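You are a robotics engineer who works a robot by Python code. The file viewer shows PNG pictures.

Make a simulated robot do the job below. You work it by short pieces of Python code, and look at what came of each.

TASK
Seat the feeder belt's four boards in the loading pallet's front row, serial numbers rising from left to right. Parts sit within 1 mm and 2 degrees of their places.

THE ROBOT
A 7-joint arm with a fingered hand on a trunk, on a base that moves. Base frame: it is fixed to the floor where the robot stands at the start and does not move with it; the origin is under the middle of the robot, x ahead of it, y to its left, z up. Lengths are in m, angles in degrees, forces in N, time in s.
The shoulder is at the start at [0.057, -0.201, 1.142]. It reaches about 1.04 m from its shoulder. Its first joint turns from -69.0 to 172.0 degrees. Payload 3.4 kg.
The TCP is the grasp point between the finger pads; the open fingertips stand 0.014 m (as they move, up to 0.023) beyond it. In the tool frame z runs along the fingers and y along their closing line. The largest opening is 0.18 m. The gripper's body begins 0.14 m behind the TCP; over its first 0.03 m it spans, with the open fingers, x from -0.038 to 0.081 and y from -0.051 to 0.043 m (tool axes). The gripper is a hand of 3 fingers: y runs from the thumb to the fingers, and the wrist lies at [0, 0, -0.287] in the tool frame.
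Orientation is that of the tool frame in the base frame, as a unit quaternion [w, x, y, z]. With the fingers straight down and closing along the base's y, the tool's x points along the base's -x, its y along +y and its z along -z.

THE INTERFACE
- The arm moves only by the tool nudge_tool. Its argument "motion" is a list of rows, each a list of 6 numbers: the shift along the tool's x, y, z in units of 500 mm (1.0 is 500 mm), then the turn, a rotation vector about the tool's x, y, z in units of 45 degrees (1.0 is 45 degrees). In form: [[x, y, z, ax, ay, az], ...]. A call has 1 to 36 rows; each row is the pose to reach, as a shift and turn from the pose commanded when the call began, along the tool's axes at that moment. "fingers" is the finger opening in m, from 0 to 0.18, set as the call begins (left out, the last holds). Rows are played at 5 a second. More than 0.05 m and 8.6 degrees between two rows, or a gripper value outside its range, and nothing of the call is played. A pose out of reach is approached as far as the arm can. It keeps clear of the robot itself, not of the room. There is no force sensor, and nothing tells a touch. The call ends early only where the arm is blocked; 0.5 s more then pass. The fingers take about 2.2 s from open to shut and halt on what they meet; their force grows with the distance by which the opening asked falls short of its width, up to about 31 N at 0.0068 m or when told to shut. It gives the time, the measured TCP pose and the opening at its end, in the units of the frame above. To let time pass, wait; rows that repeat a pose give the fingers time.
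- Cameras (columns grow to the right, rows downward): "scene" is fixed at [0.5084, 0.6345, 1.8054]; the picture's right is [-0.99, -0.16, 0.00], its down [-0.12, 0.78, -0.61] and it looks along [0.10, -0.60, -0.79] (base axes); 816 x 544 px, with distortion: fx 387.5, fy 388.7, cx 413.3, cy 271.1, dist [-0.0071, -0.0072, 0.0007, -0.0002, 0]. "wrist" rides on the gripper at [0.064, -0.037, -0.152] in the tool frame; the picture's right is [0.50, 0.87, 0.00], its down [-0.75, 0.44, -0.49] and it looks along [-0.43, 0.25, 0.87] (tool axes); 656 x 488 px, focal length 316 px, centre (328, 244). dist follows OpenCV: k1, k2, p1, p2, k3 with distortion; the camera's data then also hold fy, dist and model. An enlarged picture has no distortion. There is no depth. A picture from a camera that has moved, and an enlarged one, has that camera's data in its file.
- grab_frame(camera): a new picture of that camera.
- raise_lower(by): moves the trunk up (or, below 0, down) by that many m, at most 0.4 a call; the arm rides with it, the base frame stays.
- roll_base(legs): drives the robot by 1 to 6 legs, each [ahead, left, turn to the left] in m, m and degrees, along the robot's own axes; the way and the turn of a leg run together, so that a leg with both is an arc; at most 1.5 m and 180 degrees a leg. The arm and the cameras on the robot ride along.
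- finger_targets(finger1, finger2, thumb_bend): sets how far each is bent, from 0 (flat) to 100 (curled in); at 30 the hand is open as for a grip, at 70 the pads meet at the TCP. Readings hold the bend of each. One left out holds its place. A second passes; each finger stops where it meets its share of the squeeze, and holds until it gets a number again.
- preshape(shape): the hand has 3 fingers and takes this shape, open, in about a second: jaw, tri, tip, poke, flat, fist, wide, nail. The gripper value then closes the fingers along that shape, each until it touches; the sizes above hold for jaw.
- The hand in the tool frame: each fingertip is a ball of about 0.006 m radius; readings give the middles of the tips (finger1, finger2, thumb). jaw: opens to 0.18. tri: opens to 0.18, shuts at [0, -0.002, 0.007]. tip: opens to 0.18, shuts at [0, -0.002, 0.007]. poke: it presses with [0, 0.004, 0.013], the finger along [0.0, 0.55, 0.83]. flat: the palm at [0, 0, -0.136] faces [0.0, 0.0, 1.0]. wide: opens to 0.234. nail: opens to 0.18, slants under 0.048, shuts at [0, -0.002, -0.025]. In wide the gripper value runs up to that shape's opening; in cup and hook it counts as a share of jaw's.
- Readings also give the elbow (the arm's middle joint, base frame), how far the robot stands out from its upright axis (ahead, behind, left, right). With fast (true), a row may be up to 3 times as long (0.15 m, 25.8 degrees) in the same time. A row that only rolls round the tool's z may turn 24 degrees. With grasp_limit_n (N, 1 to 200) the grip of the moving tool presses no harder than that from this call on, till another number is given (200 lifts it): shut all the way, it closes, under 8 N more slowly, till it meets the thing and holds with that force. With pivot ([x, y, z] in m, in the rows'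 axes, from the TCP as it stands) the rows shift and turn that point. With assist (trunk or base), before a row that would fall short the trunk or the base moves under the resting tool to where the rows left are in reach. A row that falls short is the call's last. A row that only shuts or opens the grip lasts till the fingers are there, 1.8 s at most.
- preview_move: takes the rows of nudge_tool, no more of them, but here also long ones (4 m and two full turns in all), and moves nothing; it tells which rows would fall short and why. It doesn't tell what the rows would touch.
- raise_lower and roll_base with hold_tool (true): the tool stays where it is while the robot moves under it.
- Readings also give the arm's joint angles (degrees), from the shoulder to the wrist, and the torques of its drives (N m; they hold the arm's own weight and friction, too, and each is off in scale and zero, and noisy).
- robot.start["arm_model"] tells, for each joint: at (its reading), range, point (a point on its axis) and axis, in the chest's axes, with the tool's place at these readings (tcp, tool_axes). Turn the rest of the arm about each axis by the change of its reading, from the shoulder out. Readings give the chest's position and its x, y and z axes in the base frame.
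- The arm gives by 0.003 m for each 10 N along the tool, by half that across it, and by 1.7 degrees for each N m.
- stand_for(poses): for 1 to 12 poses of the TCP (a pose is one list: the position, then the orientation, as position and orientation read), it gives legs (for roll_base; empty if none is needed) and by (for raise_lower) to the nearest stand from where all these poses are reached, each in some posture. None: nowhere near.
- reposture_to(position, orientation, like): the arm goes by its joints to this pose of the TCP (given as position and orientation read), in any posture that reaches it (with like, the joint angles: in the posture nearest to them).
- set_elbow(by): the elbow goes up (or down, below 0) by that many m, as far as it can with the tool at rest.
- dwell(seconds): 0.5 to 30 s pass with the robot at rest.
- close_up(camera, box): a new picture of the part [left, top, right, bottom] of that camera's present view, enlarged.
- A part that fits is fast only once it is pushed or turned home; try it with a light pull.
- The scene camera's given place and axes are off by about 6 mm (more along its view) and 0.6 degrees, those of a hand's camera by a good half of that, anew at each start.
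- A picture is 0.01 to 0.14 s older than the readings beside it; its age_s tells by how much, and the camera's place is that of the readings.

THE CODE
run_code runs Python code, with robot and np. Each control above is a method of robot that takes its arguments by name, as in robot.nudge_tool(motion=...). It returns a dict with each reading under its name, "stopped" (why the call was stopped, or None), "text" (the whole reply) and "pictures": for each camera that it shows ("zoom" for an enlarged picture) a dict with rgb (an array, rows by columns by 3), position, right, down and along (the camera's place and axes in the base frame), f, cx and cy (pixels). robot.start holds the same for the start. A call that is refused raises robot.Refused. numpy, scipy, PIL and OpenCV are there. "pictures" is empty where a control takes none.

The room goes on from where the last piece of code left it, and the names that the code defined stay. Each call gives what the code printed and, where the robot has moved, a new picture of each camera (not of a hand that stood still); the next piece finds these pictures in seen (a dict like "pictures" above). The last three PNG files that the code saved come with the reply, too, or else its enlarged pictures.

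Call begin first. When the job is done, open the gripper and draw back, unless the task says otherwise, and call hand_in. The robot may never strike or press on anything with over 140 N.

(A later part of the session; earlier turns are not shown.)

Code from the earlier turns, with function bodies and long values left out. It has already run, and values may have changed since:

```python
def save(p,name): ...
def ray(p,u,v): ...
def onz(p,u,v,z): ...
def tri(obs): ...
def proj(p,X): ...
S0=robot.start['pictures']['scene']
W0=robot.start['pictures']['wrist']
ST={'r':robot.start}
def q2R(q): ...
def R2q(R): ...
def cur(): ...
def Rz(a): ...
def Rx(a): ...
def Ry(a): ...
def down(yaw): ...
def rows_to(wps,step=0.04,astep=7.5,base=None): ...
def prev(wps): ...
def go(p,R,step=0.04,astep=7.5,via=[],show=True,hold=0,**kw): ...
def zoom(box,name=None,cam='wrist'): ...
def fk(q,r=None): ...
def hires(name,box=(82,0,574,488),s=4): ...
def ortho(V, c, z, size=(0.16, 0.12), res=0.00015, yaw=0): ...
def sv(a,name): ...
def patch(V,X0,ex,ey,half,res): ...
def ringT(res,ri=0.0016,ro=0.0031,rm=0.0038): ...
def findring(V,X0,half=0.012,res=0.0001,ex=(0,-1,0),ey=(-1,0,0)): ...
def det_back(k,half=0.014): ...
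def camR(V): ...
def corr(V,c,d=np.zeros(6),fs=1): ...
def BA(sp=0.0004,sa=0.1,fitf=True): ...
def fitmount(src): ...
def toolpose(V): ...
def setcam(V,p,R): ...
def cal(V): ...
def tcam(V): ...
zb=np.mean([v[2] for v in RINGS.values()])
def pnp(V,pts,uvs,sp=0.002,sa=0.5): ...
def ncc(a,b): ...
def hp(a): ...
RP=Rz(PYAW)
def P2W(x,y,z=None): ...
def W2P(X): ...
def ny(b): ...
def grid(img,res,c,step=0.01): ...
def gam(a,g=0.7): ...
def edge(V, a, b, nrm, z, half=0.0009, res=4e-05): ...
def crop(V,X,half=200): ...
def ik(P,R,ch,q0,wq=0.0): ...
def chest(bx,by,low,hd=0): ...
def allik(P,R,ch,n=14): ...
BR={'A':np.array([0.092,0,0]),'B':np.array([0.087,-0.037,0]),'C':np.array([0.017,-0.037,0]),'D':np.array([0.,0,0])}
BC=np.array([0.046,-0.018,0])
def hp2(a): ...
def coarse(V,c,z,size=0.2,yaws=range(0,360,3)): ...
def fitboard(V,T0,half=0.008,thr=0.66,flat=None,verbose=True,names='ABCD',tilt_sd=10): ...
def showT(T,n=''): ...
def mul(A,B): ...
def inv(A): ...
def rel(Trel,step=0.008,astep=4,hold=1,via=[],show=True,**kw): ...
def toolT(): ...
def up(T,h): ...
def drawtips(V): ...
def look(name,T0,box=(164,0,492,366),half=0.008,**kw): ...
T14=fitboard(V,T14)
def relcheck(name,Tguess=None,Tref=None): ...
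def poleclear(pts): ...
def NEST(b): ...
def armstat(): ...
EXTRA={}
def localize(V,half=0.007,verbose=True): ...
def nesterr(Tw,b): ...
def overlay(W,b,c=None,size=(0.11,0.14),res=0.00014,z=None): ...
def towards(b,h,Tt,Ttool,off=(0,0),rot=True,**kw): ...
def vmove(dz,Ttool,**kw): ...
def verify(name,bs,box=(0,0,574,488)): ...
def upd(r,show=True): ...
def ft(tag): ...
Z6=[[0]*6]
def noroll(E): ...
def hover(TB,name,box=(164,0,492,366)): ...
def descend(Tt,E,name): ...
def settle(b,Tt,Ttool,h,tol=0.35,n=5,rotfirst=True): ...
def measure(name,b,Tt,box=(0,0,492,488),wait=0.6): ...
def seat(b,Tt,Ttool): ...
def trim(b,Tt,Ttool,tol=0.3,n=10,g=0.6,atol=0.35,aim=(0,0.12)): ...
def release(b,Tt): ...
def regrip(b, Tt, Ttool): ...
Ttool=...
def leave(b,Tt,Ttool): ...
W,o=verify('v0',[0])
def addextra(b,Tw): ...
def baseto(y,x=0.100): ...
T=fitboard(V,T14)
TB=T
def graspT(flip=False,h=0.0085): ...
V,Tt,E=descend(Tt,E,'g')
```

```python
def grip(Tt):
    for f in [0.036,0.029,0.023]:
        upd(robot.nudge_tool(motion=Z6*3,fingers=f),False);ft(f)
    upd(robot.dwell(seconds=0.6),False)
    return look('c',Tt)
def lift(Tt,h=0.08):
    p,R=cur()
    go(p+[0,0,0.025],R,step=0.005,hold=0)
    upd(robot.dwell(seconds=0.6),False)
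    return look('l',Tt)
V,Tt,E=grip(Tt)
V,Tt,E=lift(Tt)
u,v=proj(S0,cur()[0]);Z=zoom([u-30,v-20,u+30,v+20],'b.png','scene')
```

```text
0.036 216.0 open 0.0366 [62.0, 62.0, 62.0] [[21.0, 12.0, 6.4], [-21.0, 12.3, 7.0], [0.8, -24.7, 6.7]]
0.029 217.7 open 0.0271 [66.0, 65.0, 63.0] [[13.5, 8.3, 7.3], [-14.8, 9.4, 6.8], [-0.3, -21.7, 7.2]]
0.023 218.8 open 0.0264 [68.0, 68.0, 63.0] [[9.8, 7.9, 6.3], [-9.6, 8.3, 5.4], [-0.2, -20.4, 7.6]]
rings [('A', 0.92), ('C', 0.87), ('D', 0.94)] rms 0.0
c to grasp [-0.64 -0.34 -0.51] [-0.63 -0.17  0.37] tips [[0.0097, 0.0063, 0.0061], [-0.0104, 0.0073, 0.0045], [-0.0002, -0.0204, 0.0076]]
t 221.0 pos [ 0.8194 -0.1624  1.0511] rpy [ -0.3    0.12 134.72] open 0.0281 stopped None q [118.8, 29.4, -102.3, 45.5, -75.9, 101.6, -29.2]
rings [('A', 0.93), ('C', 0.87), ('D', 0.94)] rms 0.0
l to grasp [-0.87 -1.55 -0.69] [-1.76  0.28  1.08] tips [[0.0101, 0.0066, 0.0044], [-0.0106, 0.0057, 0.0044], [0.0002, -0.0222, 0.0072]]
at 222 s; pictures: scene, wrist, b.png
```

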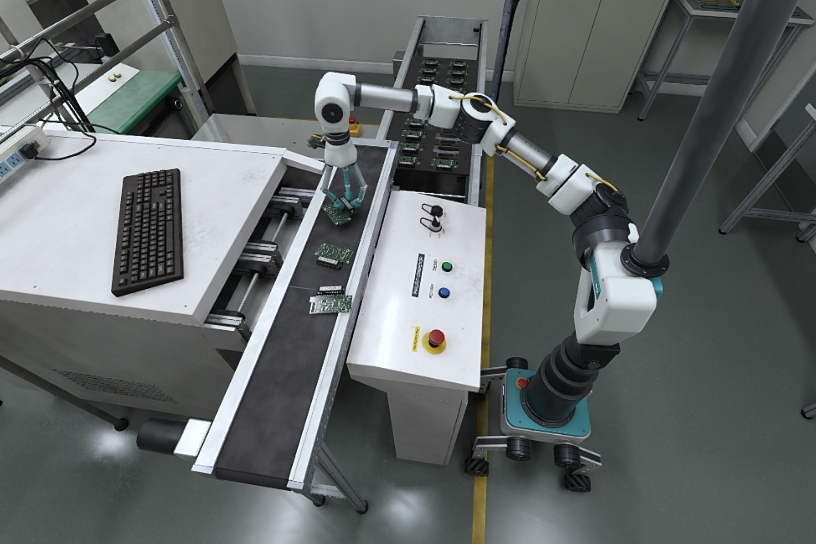

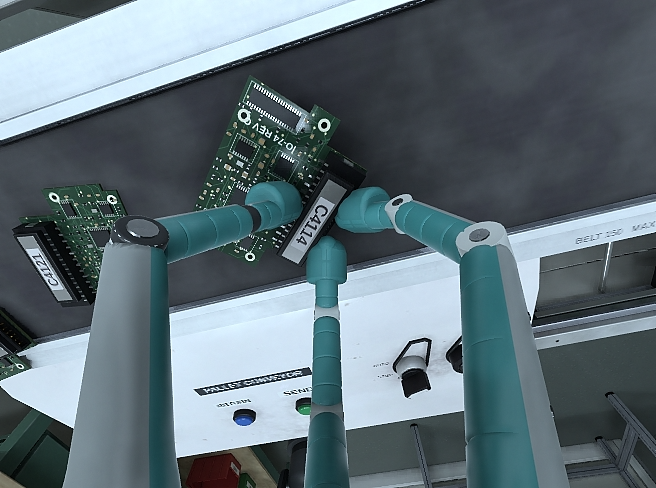

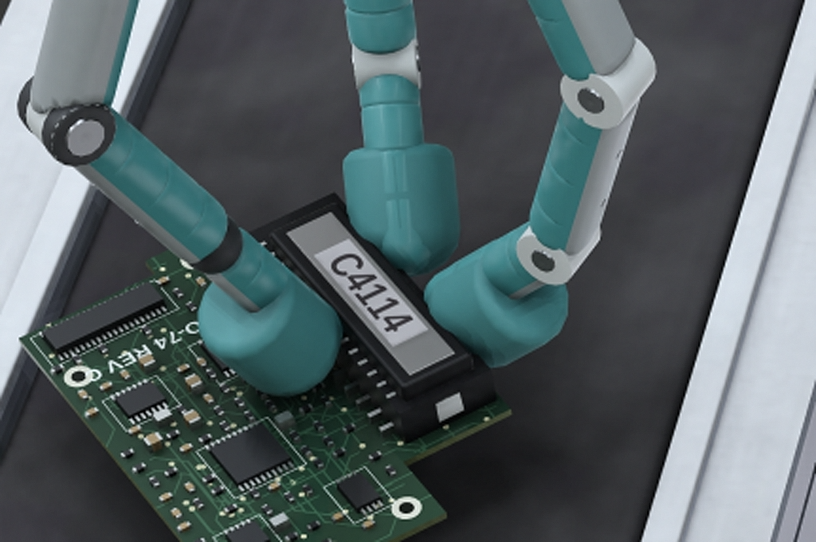

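```python
def carry(b,Tt,yaw0,by,mid=0):
    p,R=cur();y0=ST['r']['robot x, y, heading'][1]
    go([0.76,y0-0.30,1.11],down(yaw0*0.5),via=[(p+[-0.01,0,0.04],R)],step=0.025)
    Tg=mul(up(NEST(b),0.05),inv(Tt))
    yrel=max(Tg[1][1]-by,-0.52)
    go([0.60,y0+yrel,1.11],down(0),step=0.025);armstat()
    baseto(by)
    prev([(Tg[1],Tg[0])])
    go(Tg[1],Tg[0],step=0.02,hold=1);armstat()
    return measure('m',b,Tt,wait=0.8)
W,Tt,Ttool=carry(1,Tt,134.8,-0.22)
sv(overlay(W,1),'a.png')
```

```text
t 224.3 pos [ 0.759  -0.2261  1.1107] rpy [ 0.25  0.38 67.41] open 0.0289 stopped None q [128.2, 39.1, -106.6, 55.1, -72.8, 106.5, 37.7]
t 227.0 pos [ 0.5998 -0.3983  1.1069] rpy [ 0.23 -0.11 -0.11] open 0.0289 stopped None q [141.7, 69.6, -109.5, 78.5, -79.8, 114.6, 98.7]
   base [0.1023, 0.0755, -0.0] elbow [0.2829, -0.4744, 1.2462] pole clearance 0.535
t 230.1 pos [ 0.5979 -0.6786  1.111 ] rpy [-0.34 -0.23  0.12] open 0.0289 stopped None q [141.8, 69.4, -109.4, 78.9, -79.8, 114.6, 99.1]
   base [0.0989, -0.2101, 0.2] elbow [0.2848, -0.7626, 1.2464] pole clearance 0.256
every row is in reach
fingertips at the last pose, as now bent (base frame): [[0.571, -0.697, 0.906], [0.592, -0.696, 0.906], [0.581, -0.724, 0.905]]
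t 233.5 pos [ 0.5808 -0.704   0.9107] rpy [-1.27 -0.56  1.5 ] open 0.0289 stopped None q [125.1, 82.3, -112.6, 93.6, -87.8, 94.9, 99.3]
   base [0.099, -0.2101, 0.2] elbow [0.2363, -0.7908, 1.1718] pole clearance 0.227
m board - seat mm [ 2.48 -7.58 46.63] rpy [-0.06 -0.14  0.1 ] | in hand [-0.88 -1.41 -0.92] [-1.25  0.32  0.96] open 0.0289
at 234 s; pictures: scene, wrist, a.png
```

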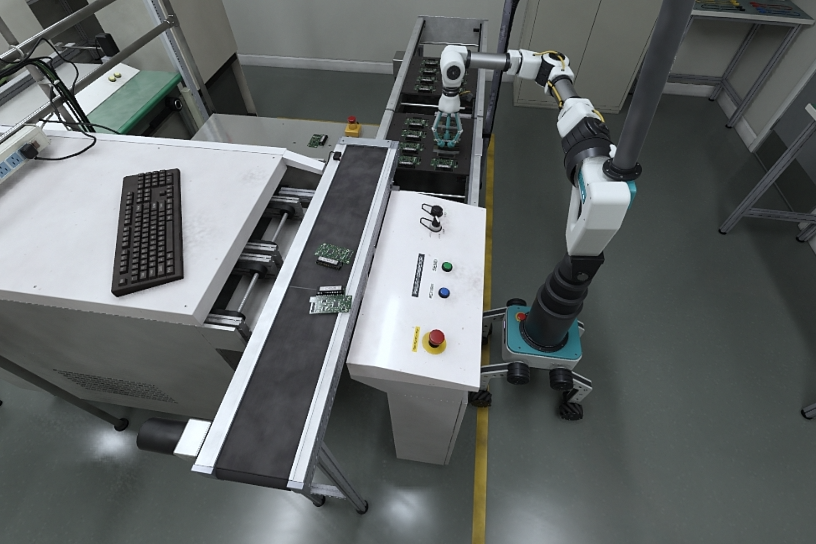

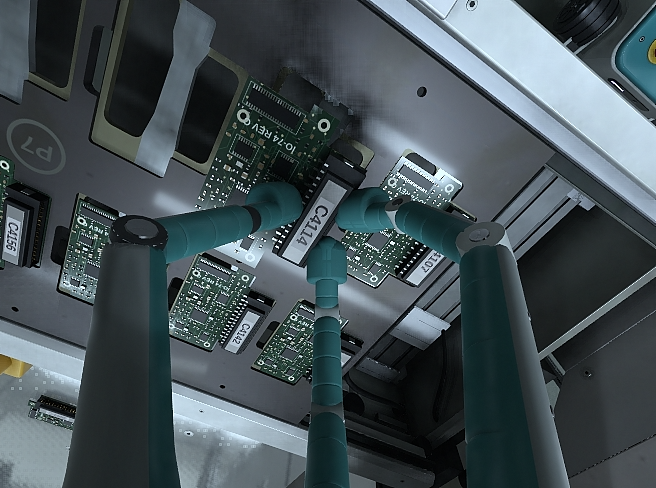

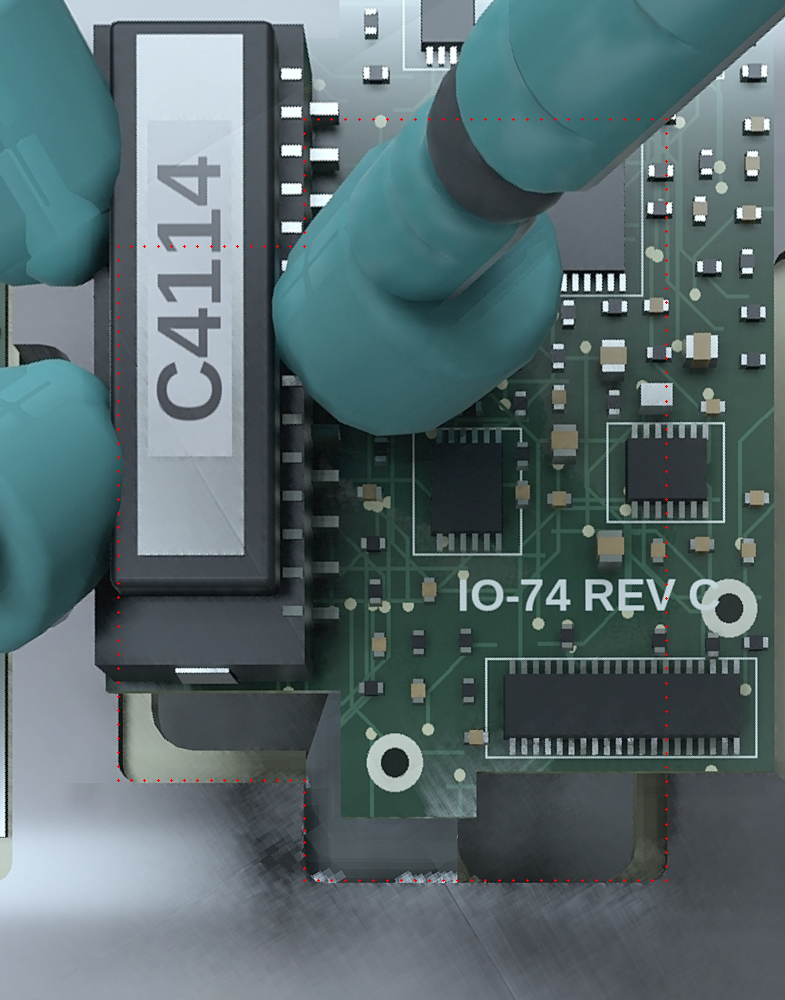

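```python
towards(1,0.014,Tt,Ttool);W,Tt,Ttool=measure('m',1,Tt,wait=0.8)
Tt,Ttool=settle(1,Tt,Ttool,0.0055,tol=0.6)
e,a=nesterr(mul(Ttool,Tt),1)
if max(abs(e[:2]))<0.7 and abs(a[2])<0.5:
    Tt,Ttool=settle(1,Tt,Ttool,0.0012,tol=0.6,n=3)
    e,a=nesterr(mul(Ttool,Tt),1)
    vmove(-(e[2]+0.1)*1e-3,Ttool,show=False);W,Tt,Ttool=measure('m',1,Tt,wait=0.8)
sv(overlay(ST['W'],1),'a.png')
```

```text
t 235.7 pos [ 0.5777 -0.6946  0.8769] rpy [-1.27 -0.56  1.5 ] open 0.0289 stopped None q [121.8, 82.8, -113.5, 95.6, -88.6, 90.7, 100.9]
m board - seat mm [-0.28  0.05 13.99] rpy [-0.08 -0.16  0.09] | in hand [-0.87 -1.4  -0.9 ] [-1.21  0.3   0.96] open 0.0289
m board - seat mm [-0.41 -0.    5.5 ] rpy [-0.03 -0.15  0.1 ] | in hand [-0.88 -1.42 -0.93] [-1.26  0.31  0.95] open 0.0289
m board - seat mm [0.01 0.34 1.66] rpy [-0.06 -0.16  0.09] | in hand [-0.88 -1.41 -0.92] [-1.23  0.31  0.96] open 0.0289
m board - seat mm [-0.17  0.07  0.04] rpy [-0.1  -0.02  0.07] | in hand [-0.89 -1.4  -0.93] [-1.2   0.44  0.96] open 0.0289
at 241 s; pictures: scene, wrist, a.png
```

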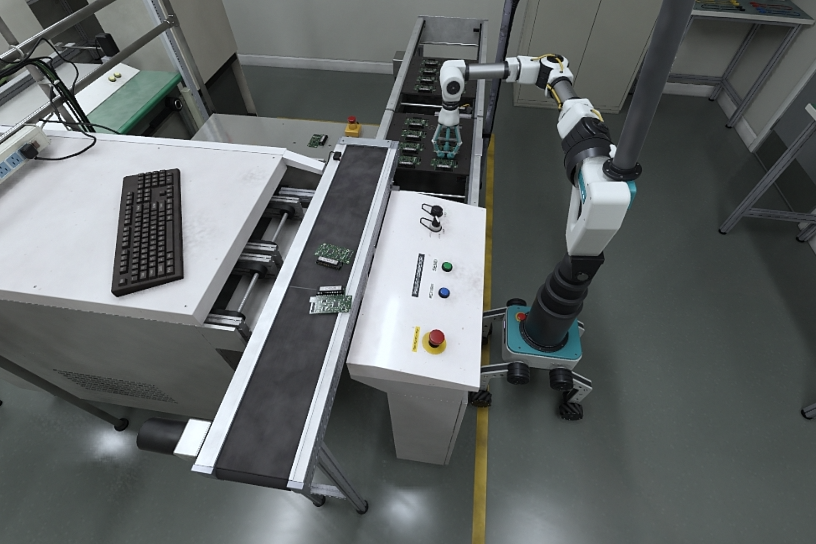

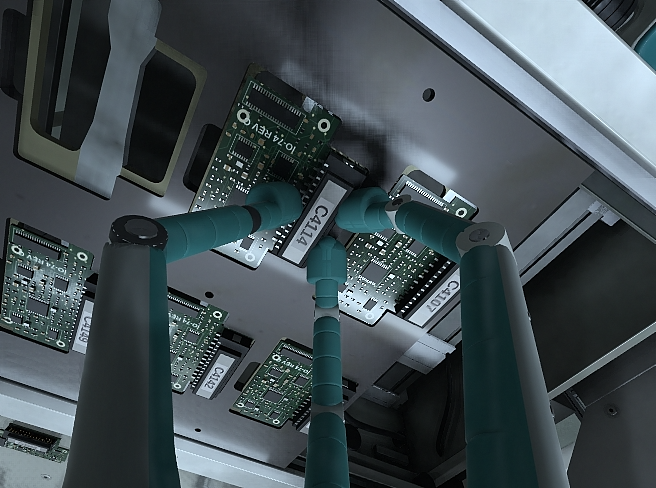

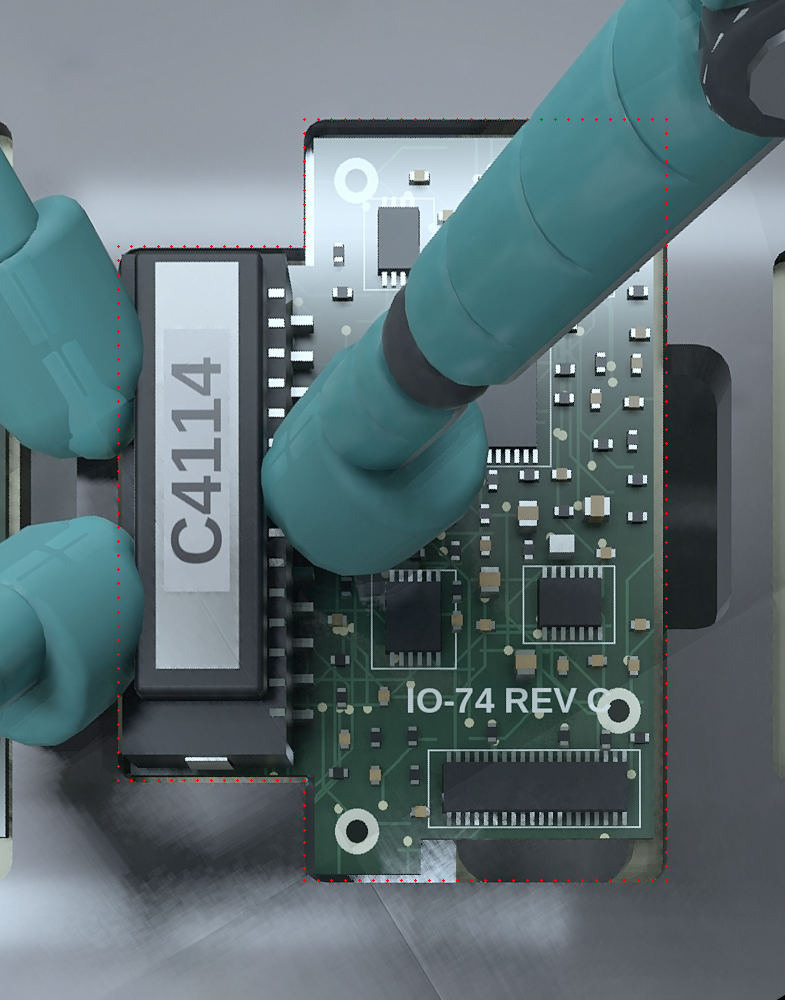

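```python
def release(b,Tt):
    for f in [0.037,0.041,0.050]:
        upd(robot.nudge_tool(motion=Z6*3,fingers=f),False)
        if f!=0.041: W,Tt,Ttool=measure('m',b,Tt,wait=0.8);ft(f)
    return Tt,Ttool
upd(robot.nudge_tool(motion=Z6*3,fingers=0.033),False);W,Tt,Ttool=measure('m',1,Tt,wait=0.8);ft('ease')
Tt,Ttool,ok=trim(1,Tt,Ttool)
print(ok)
if ok: Tt,Ttool=release(1,Tt)
sv(overlay(ST['W'],1),'a.png')
```

```text
m board - seat mm [-0.2  -0.16  0.07] rpy [-0.14 -0.02  0.25] | in hand [-0.72 -1.59 -0.88] [-1.16  0.44  0.8 ] open 0.0332
ease 243.2 open 0.0332 [67.0, 67.0, 61.0] [[11.0, 7.9, 5.3], [-12.5, 7.5, 4.8], [1.0, -23.8, 4.9]]
m board - seat mm [-0.18 -0.49  0.07] rpy [0.   0.03 0.4 ] | in hand [-0.64 -1.97 -0.88] [-1.31  0.49  0.65] open 0.0323
m board - seat mm [0.2  0.53 0.09] rpy [-0.    0.   -0.03] | in hand [-0.76 -1.72 -1.05] [-1.28  0.01  0.71] open 0.0333
m board - seat mm [-0.28  0.65  0.06] rpy [-0.12 -0.01  0.34] | in hand [-0.55 -1.69 -1.27] [-1.19  0.    0.33] open 0.0326
m board - seat mm [-0.21  0.26  0.06] rpy [-0.07 -0.   -0.34] | in hand [-0.73 -1.52 -1.28] [-1.22  0.01  1.01] open 0.0329
True
m board - seat mm [ 0.31 -0.18  0.05] rpy [-0.03 -0.    1.07] | in hand [-0.12 -1.78 -0.56] [-1.34  0.02 -0.4 ] open 0.0373
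0.037 252.8 open 0.0373 [63.0, 62.0, 62.0] [[19.9, 11.4, 7.3], [-20.6, 12.0, 6.0], [0.6, -25.0, 6.8]]
m board - seat mm [0.34 0.2  0.04] rpy [-0.09  0.    1.08] | in hand [-0.37 -2.19  0.05] [-1.05 -0.06 -0.37] open 0.0496
0.05 256.1 open 0.0496 [59.0, 59.0, 59.0] [[26.9, 15.3, 7.2], [-27.2, 15.4, 6.8], [-0.1, -30.8, 6.9]]
at 256 s; pictures: scene, wrist, a.png
```

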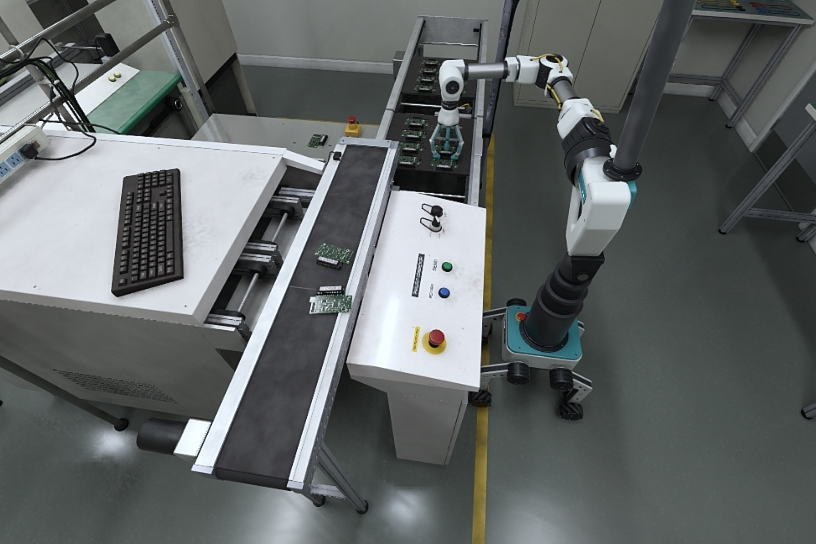

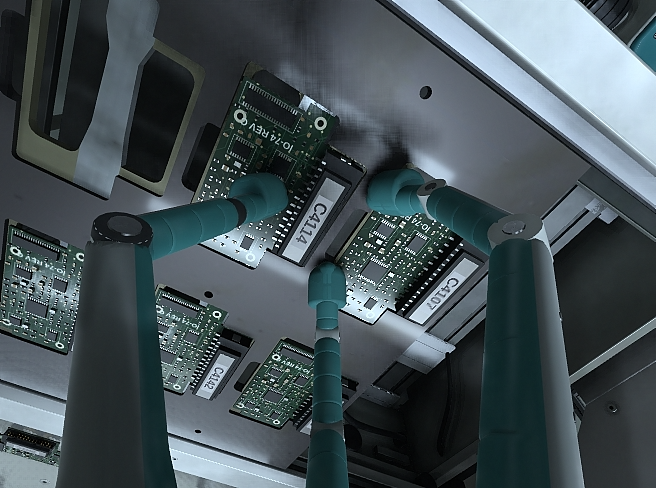

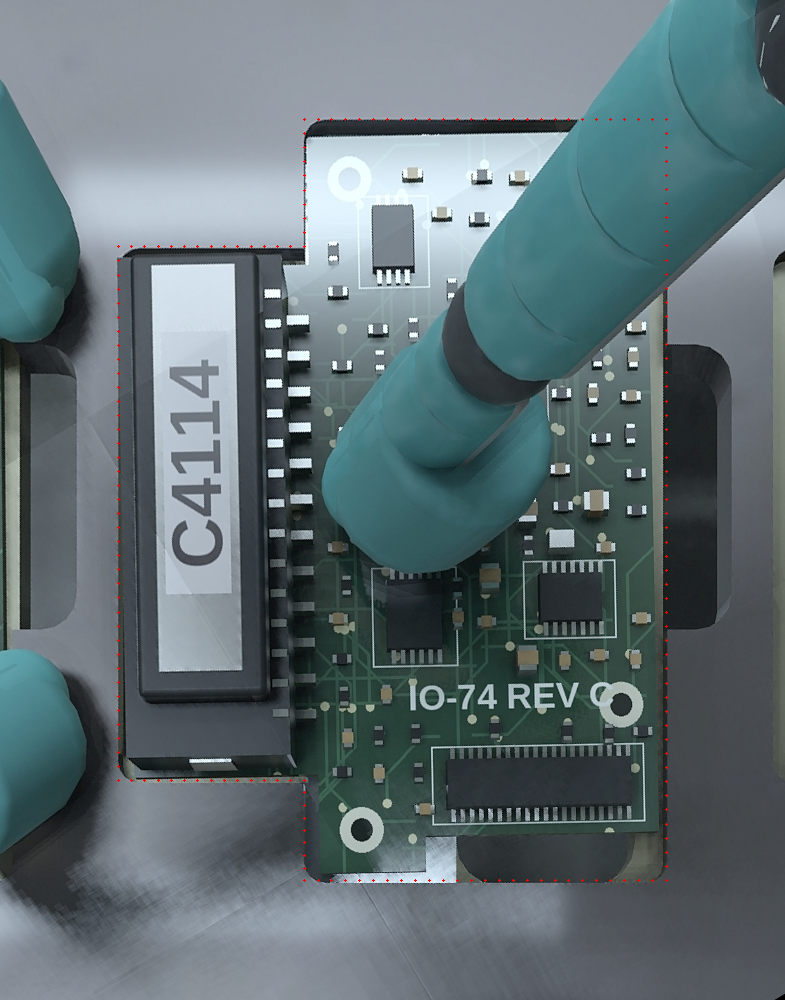

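```python
def regrip(b,Tt,Ttool):
    Tw=mul(Ttool,Tt);G=mul(Tw,graspT());Rg=Rz(0.15)@RP@down(0)
    rel(mul(inv(Ttool),(Rg,G[1]+RP@np.array([0,-0.0012,0.0003]))),step=0.002,show=False)
    W,Tt,Ttool=measure('m',b,Tt,wait=0.8)
    for f in [0.040,0.033]: upd(robot.nudge_tool(motion=Z6*3,fingers=f),False)
    W,Tt,Ttool=measure('m',b,Tt,wait=0.8);ft('light')
    return Tt,Ttool
Tt,Ttool=regrip(1,Tt,Ttool)
Tt,Ttool,ok=trim(1,Tt,Ttool,aim=(0,0.2))
print(ok)
if ok: Tt,Ttool=release(1,Tt)
sv(overlay(ST['W'],1),'a.png')
```

```text
m board - seat mm [0.33 0.2  0.07] rpy [-0.06  0.02  1.08] | in hand [ 0.25  1.47 -0.38] [-0.31  0.16 -0.84] open 0.0507
m board - seat mm [-0.79 -1.09  0.06] rpy [-0.09  0.01  0.  ] | in hand [ 0.51  0.38 -0.12] [-0.36  0.17  0.24] open 0.0304
light 261.8 open 0.0304 [64.0, 64.0, 63.0] [[18.5, 10.0, 7.5], [-18.2, 10.2, 7.0], [-0.5, -21.7, 7.1]]
m board - seat mm [-0.42  0.03  0.08] rpy [-0.09  0.01 -0.03] | in hand [ 0.53  0.68 -0.09] [-0.32  0.15  0.29] open 0.0303
m board - seat mm [-0.2   0.02  0.07] rpy [-0.07  0.02 -0.18] | in hand [ 0.62  0.9  -0.08] [-0.32  0.09  0.41] open 0.0302
True
m board - seat mm [ 0.08 -0.07  0.08] rpy [-0.01  0.03 -0.01] | in hand [ 0.92  0.64 -0.39] [-0.48  0.21  0.26] open 0.0379
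0.037 267.1 open 0.0379 [62.0, 62.0, 62.0] [[22.4, 11.9, 7.3], [-21.5, 12.9, 7.1], [-0.6, -24.8, 7.7]]
m board - seat mm [ 0.08 -0.22  0.05] rpy [ 0.02  0.02 -0.02] | in hand [ 0.79  1.13 -0.41] [-0.65  0.22  0.24] open 0.0506
0.05 270.3 open 0.0506 [59.0, 59.0, 59.0] [[25.9, 15.7, 7.6], [-27.3, 15.9, 7.0], [-0.3, -32.5, 6.6]]
at 270 s; pictures: scene, wrist, a.png
```

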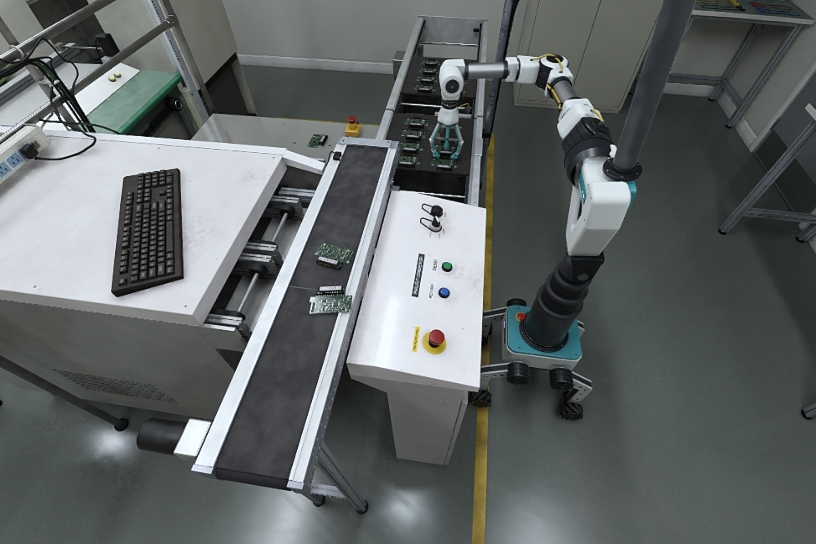

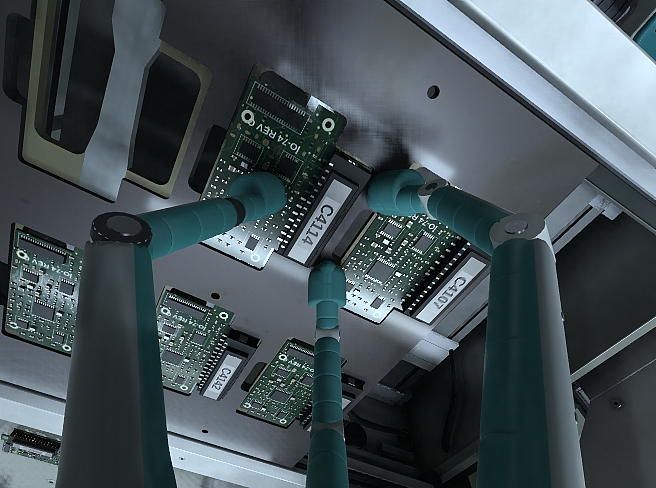

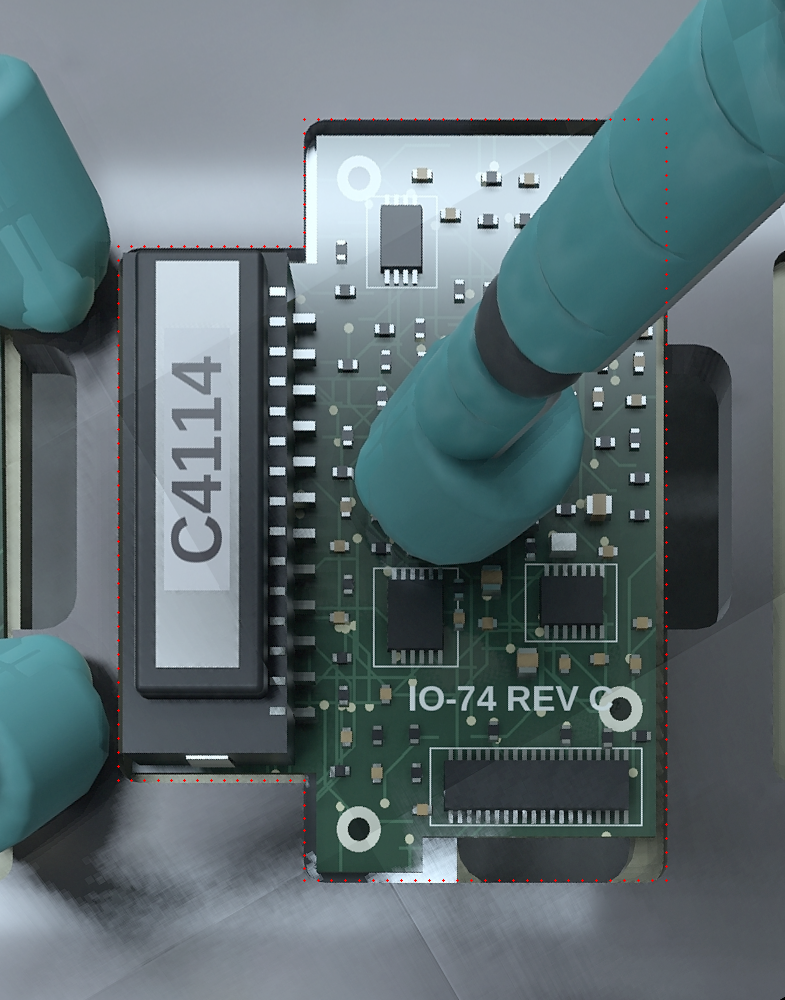

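```python
leave(1,Tt,Ttool)
EXTRA.clear()
W,o=verify('v1',[0,1])
sv(overlay(W,1),'a.png')
```

```text
t 272.4 pos [ 0.5798 -0.6953  0.8937] rpy [-0.34 -0.11  0.57] open 0.0503 stopped None q [121.3, 82.5, -110.9, 94.3, -87.4, 92.8, 100.7]
t 274.0 pos [ 0.6004 -0.7244  0.9403] rpy [ 0.23 -0.    0.11] open 0.1616 stopped None q [123.1, 79.6, -107.7, 85.4, -86.3, 98.3, 95.3]
loc [(0, 'B'), (0, 'C'), (0, 'D'), (1, 'A'), (1, 'C'), (1, 'D'), (2, 'A'), (2, 'B'), (2, 'D'), (3, 'B'), (3, 'C'), (3, 'D')] [ 0.89 -0.47 -0.16] [-0.03  0.02  0.11] rms 0.071
rings [('A', 0.92), ('B', 0.79)] rms 0.0
nest 0 board - seat mm [0.16 0.22 0.26] rpy [ 0.03 -0.01  0.62]
rings [('A', 0.92), ('B', 0.78), ('C', 0.88), ('D', 0.93)] rms 0.022
nest 1 board - seat mm [ 0.06 -0.26  0.2 ] rpy [-0.    0.07 -0.01]
at 275 s; pictures: scene, wrist, a.png
```

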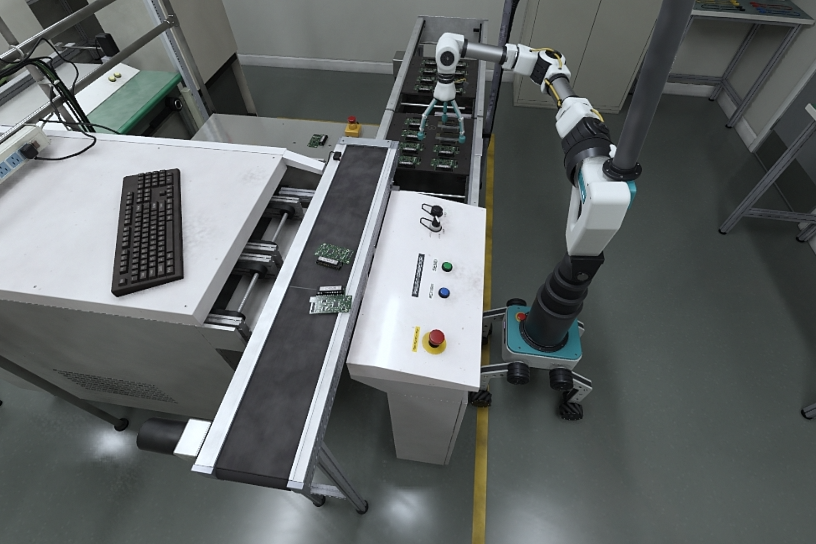

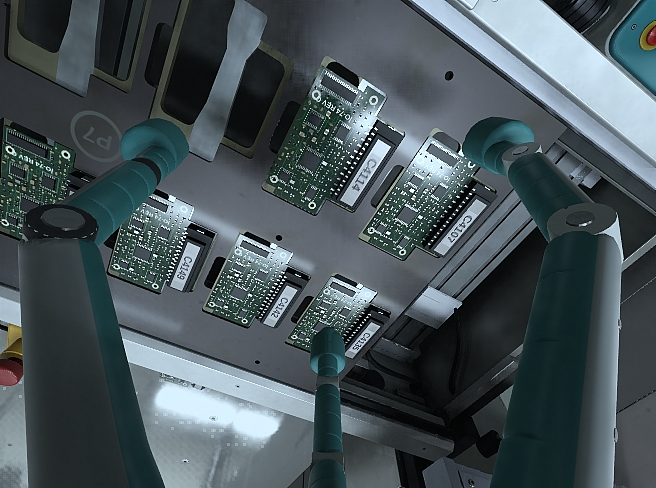

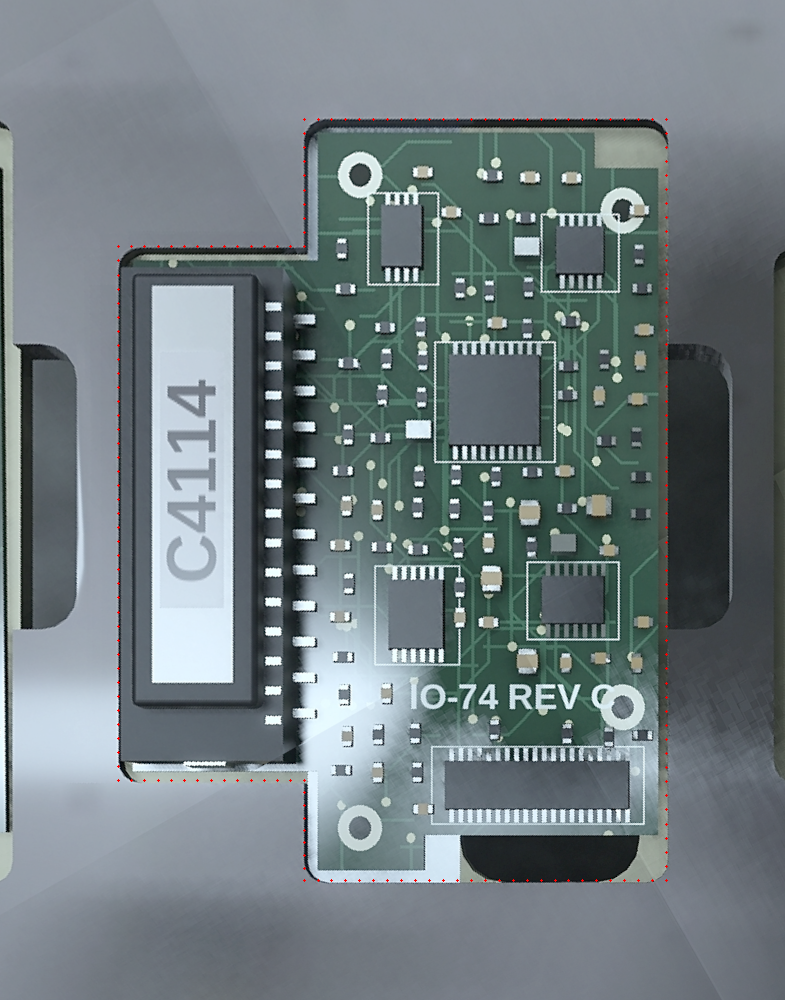

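```python
go([0.59,-0.66,0.945],down(-15),step=0.02,hold=1)
W,o=verify('v1b',[0,1])
sv(overlay(W,0),'a.png')
```

```text
t 275.9 pos [ 0.5909 -0.6615  0.9454] rpy [ -0.33  -0.16 -15.06] open 0.1616 stopped None q [121.8, 78.2, -106.3, 94.7, -85.1, 97.9, 121.1]
loc [(0, 'B'), (0, 'C'), (0, 'D'), (1, 'A'), (1, 'B'), (1, 'C'), (1, 'D'), (2, 'A'), (2, 'D'), (3, 'D')] [-0.48  0.29 -1.46] [ 0.02 -0.09  0.08] rms 0.062
rings [('A', 0.92), ('B', 0.74), ('C', 0.87), ('D', 0.85)] rms 0.028
nest 0 board - seat mm [0.28 0.38 0.18] rpy [-0.07  0.13  0.55]
rings [('A', 0.92), ('B', 0.8), ('C', 0.88), ('D', 0.95)] rms 0.039
nest 1 board - seat mm [ 0.13 -0.17  0.06] rpy [ 0.01  0.02 -0.02]
at 277 s; pictures: scene, wrist, a.png
```

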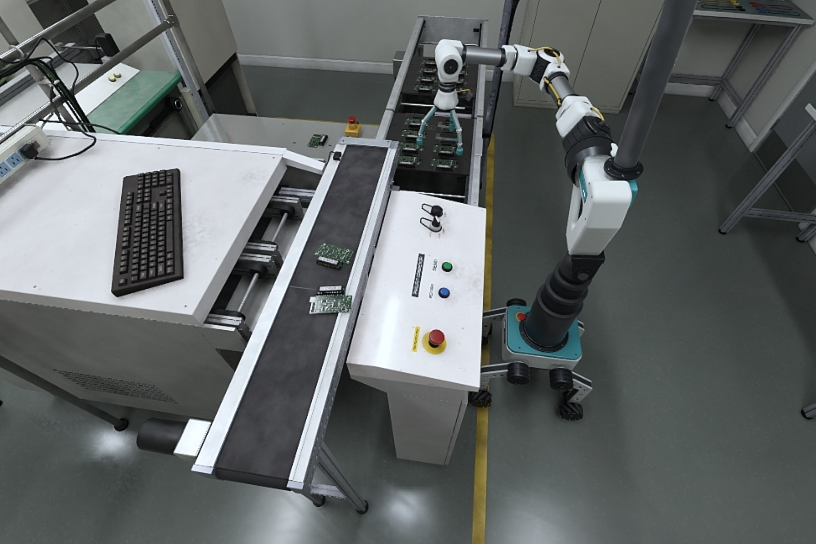

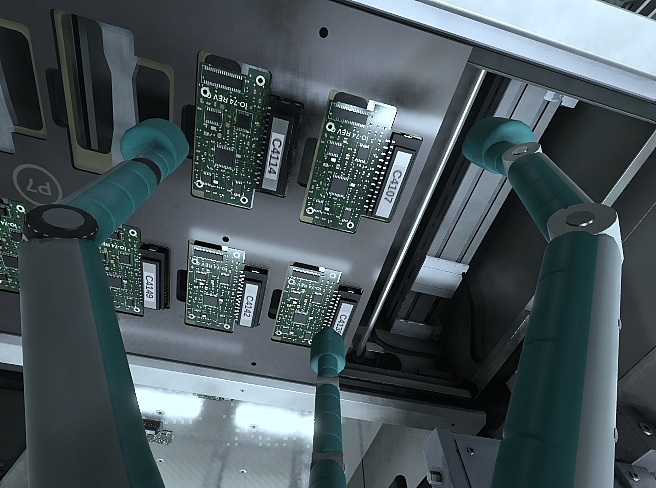

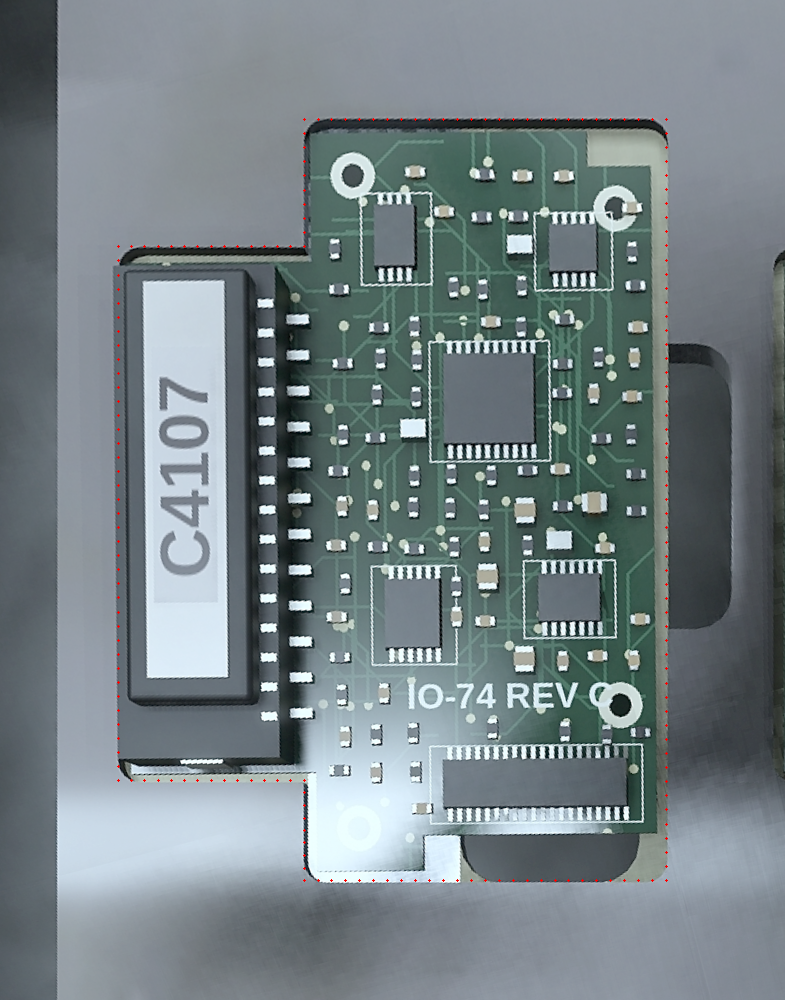

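```python
r=go([0.60,-0.55,1.11],down(0),step=0.03,via=[([0.60,-0.64,1.0],down(0))],fingers=0.14)
baseto(0.27)
upd(robot.dwell(seconds=1.5),False)
prev([([0.81,0.03,1.08],down(-10))])
r=go([0.81,0.03,1.08],down(-10),via=[([0.75,0.0,1.11],down(-10))],hold=1)
upd(robot.dwell(seconds=0.6),False)
V=cal(hires('b3'))
T,sc=coarse(V,(0.83,0.02),1.0102,size=0.16,yaws=range(-45,20,3));print(sc);showT(T)
T=fitboard(V,T);showT(T);TB=T
sv(ortho(V,T[0]@BC+T[1]+[0,0.05,0],T[1][2],(0.3,0.2),0.00025),'a.png')
```

```text
t 278.5 pos [ 0.5985 -0.5495  1.1111] rpy [ 0.   -0.46 -0.23] open 0.1383 stopped None q [134.6, 62.2, -102.3, 90.5, -72.5, 110.5, 119.9]
t 282.2 pos [ 0.6005 -0.0782  1.1082] rpy [ 0.57 -0.34 -0.35] open 0.1383 stopped None q [134.5, 62.7, -102.4, 90.3, -72.6, 110.5, 119.4]
   base [0.1021, 0.2705, 0.2] elbow [0.3232, -0.2602, 1.2644] pole clearance 0.764
every row is in reach
fingertips at the last pose, as now bent (base frame): [[0.751, 0.081, 1.074], [0.881, 0.058, 1.074], [0.796, -0.042, 1.074]]
t 286.4 pos [0.8091 0.0311 1.0806] rpy [-0.11 -0.01 -9.76] open 0.1383 stopped None q [121.3, 29.0, -104.7, 45.5, -73.3, 103.0, 115.4]
0.5439174
 conn [0.8258 0.0348 1.0102] rpy [ 0.  0. -9.]
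rings [('A', 0.8), ('C', 0.87), ('D', 0.94)] rms 0.0
 conn [0.8267 0.0353 1.0099] rpy [ -0.09   0.01 -10.12]
at 287 s; pictures: scene, wrist, a.png
```

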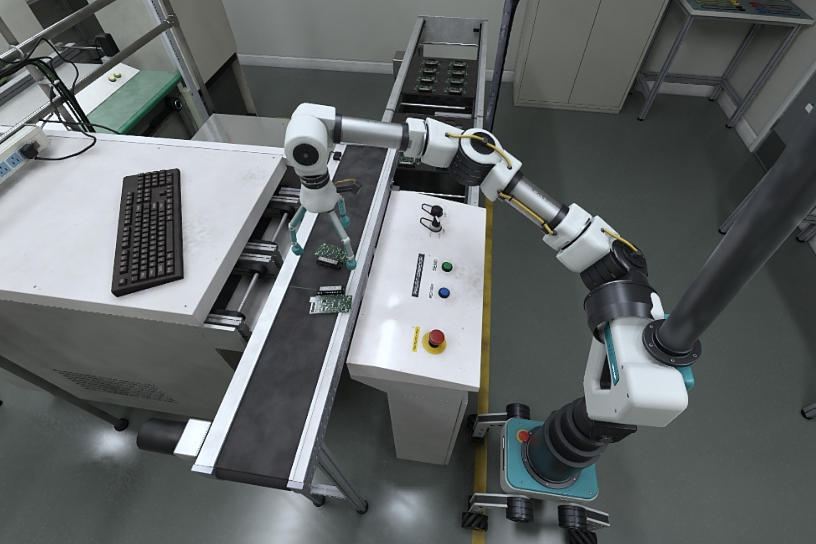

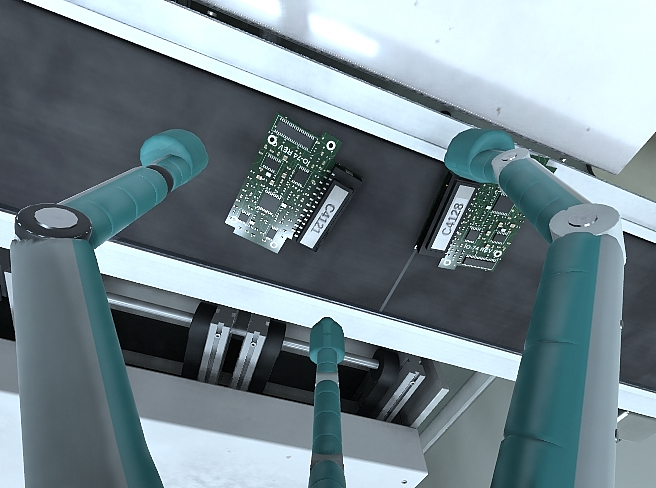

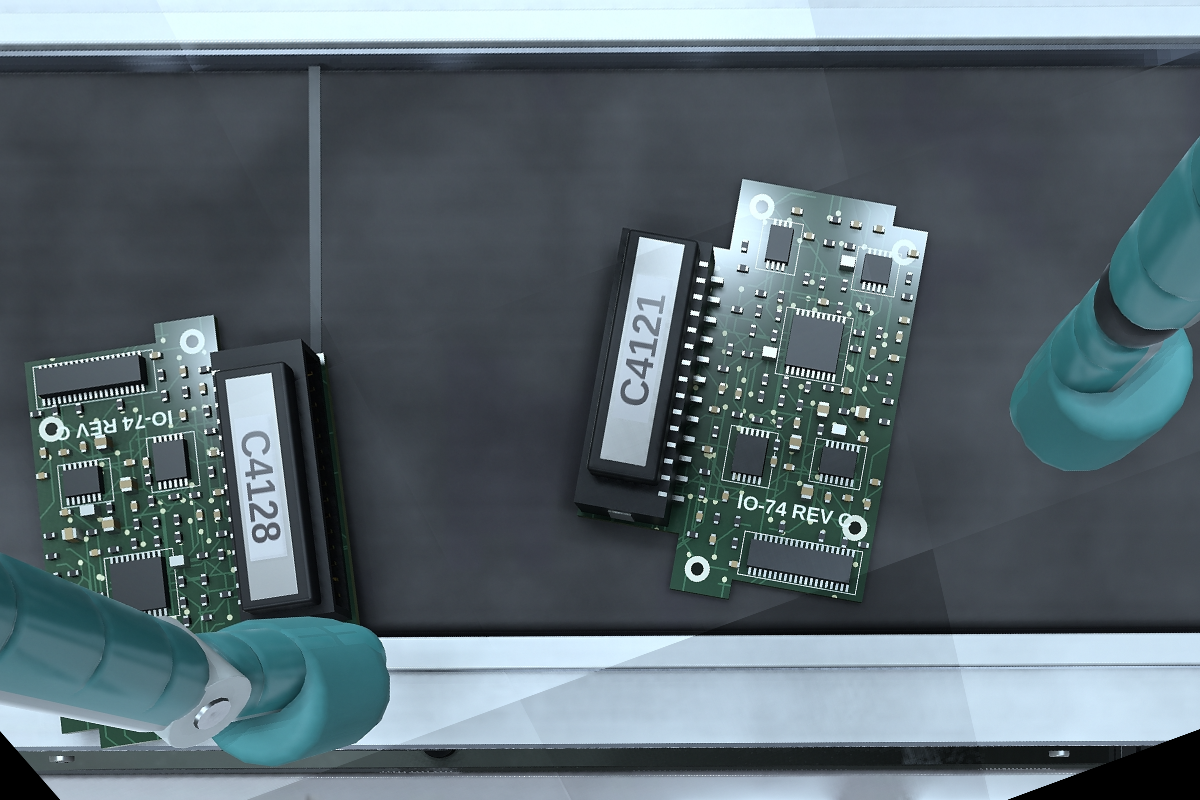

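```python
def graspT(flip=False,h=0.0093):
    return down(0),np.array([0.045,0.020+0.0070,h+0.0075])
V,Tt,E=hover(TB,'h')
V,Tt,E=descend(Tt,E,'g')
if max(abs(E[1]))<0.0012:
    V,Tt,E=grip(Tt)
    V,Tt,E=lift(Tt)
u,v=proj(S0,cur()[0]);Z=zoom([u-30,v-20,u+30,v+20],'b.png','scene')
```

```text
t 288.9 pos [0.8284 0.0422 1.049 ] rpy [  0.1    0.12 -10.33] open 0.0488 stopped None q [118.0, 26.4, -104.9, 41.7, -73.7, 100.5, 114.7]
rings [('A', 0.92), ('C', 0.87), ('D', 0.94)] rms 0.0
h to grasp [ 0.22  0.06 21.79] [ 0.18 -0.08 -0.12] tips [[0.0272, 0.0157, 0.0089], [-0.027, 0.0155, 0.0068], [0.0005, -0.0319, 0.0079]]
t 291.0 pos [0.8287 0.0436 1.0268] rpy [ -0.47   0.07 -10.21] open 0.0488 stopped None q [116.7, 27.2, -105.1, 44.0, -74.3, 98.6, 116.0]
rings [('A', 0.93), ('C', 0.87), ('D', 0.94)] rms 0.0
g to grasp [ 0.15 -0.44  0.63] [-0.25 -0.01 -0.13] tips [[0.0272, 0.0157, 0.0089], [-0.027, 0.0155, 0.0068], [0.0005, -0.0319, 0.0079]]
0.036 292.6 open 0.0352 [62.0, 62.0, 62.0] [[21.0, 12.0, 8.3], [-20.5, 11.9, 6.6], [0.1, -24.7, 6.7]]
0.029 294.3 open 0.0284 [67.0, 67.0, 63.0] [[11.9, 10.1, 5.8], [-10.7, 9.9, 6.2], [0.0, -20.9, 6.6]]
0.023 295.7 open 0.0242 [69.0, 69.0, 63.0] [[4.9, 9.9, 5.2], [-5.9, 9.2, 3.9], [-0.6, -20.0, 7.3]]
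rings [('A', 0.92), ('C', 0.88), ('D', 0.94)] rms 0.0
c to grasp [0.11 1.51 0.84] [-0.24 -0.01  0.22] tips [[0.0049, 0.0099, 0.0052], [-0.0057, 0.0098, 0.0055], [-0.0006, -0.02, 0.0073]]
t 298.0 pos [0.8285 0.043  1.0525] rpy [ -0.24   0.09 -10.1 ] open 0.0226 stopped None q [118.2, 26.0, -104.8, 41.4, -74.1, 101.0, 114.7]
rings [('A', 0.92), ('C', 0.87), ('D', 0.94)] rms 0.0
l to grasp [0.25 1.26 1.58] [-1.11  0.19  0.01] tips [[0.0124, 0.0102, 0.0055], [-0.0109, 0.0089, 0.0061], [-0.0009, -0.0213, 0.0074]]
at 299 s; pictures: scene, wrist, b.png
```

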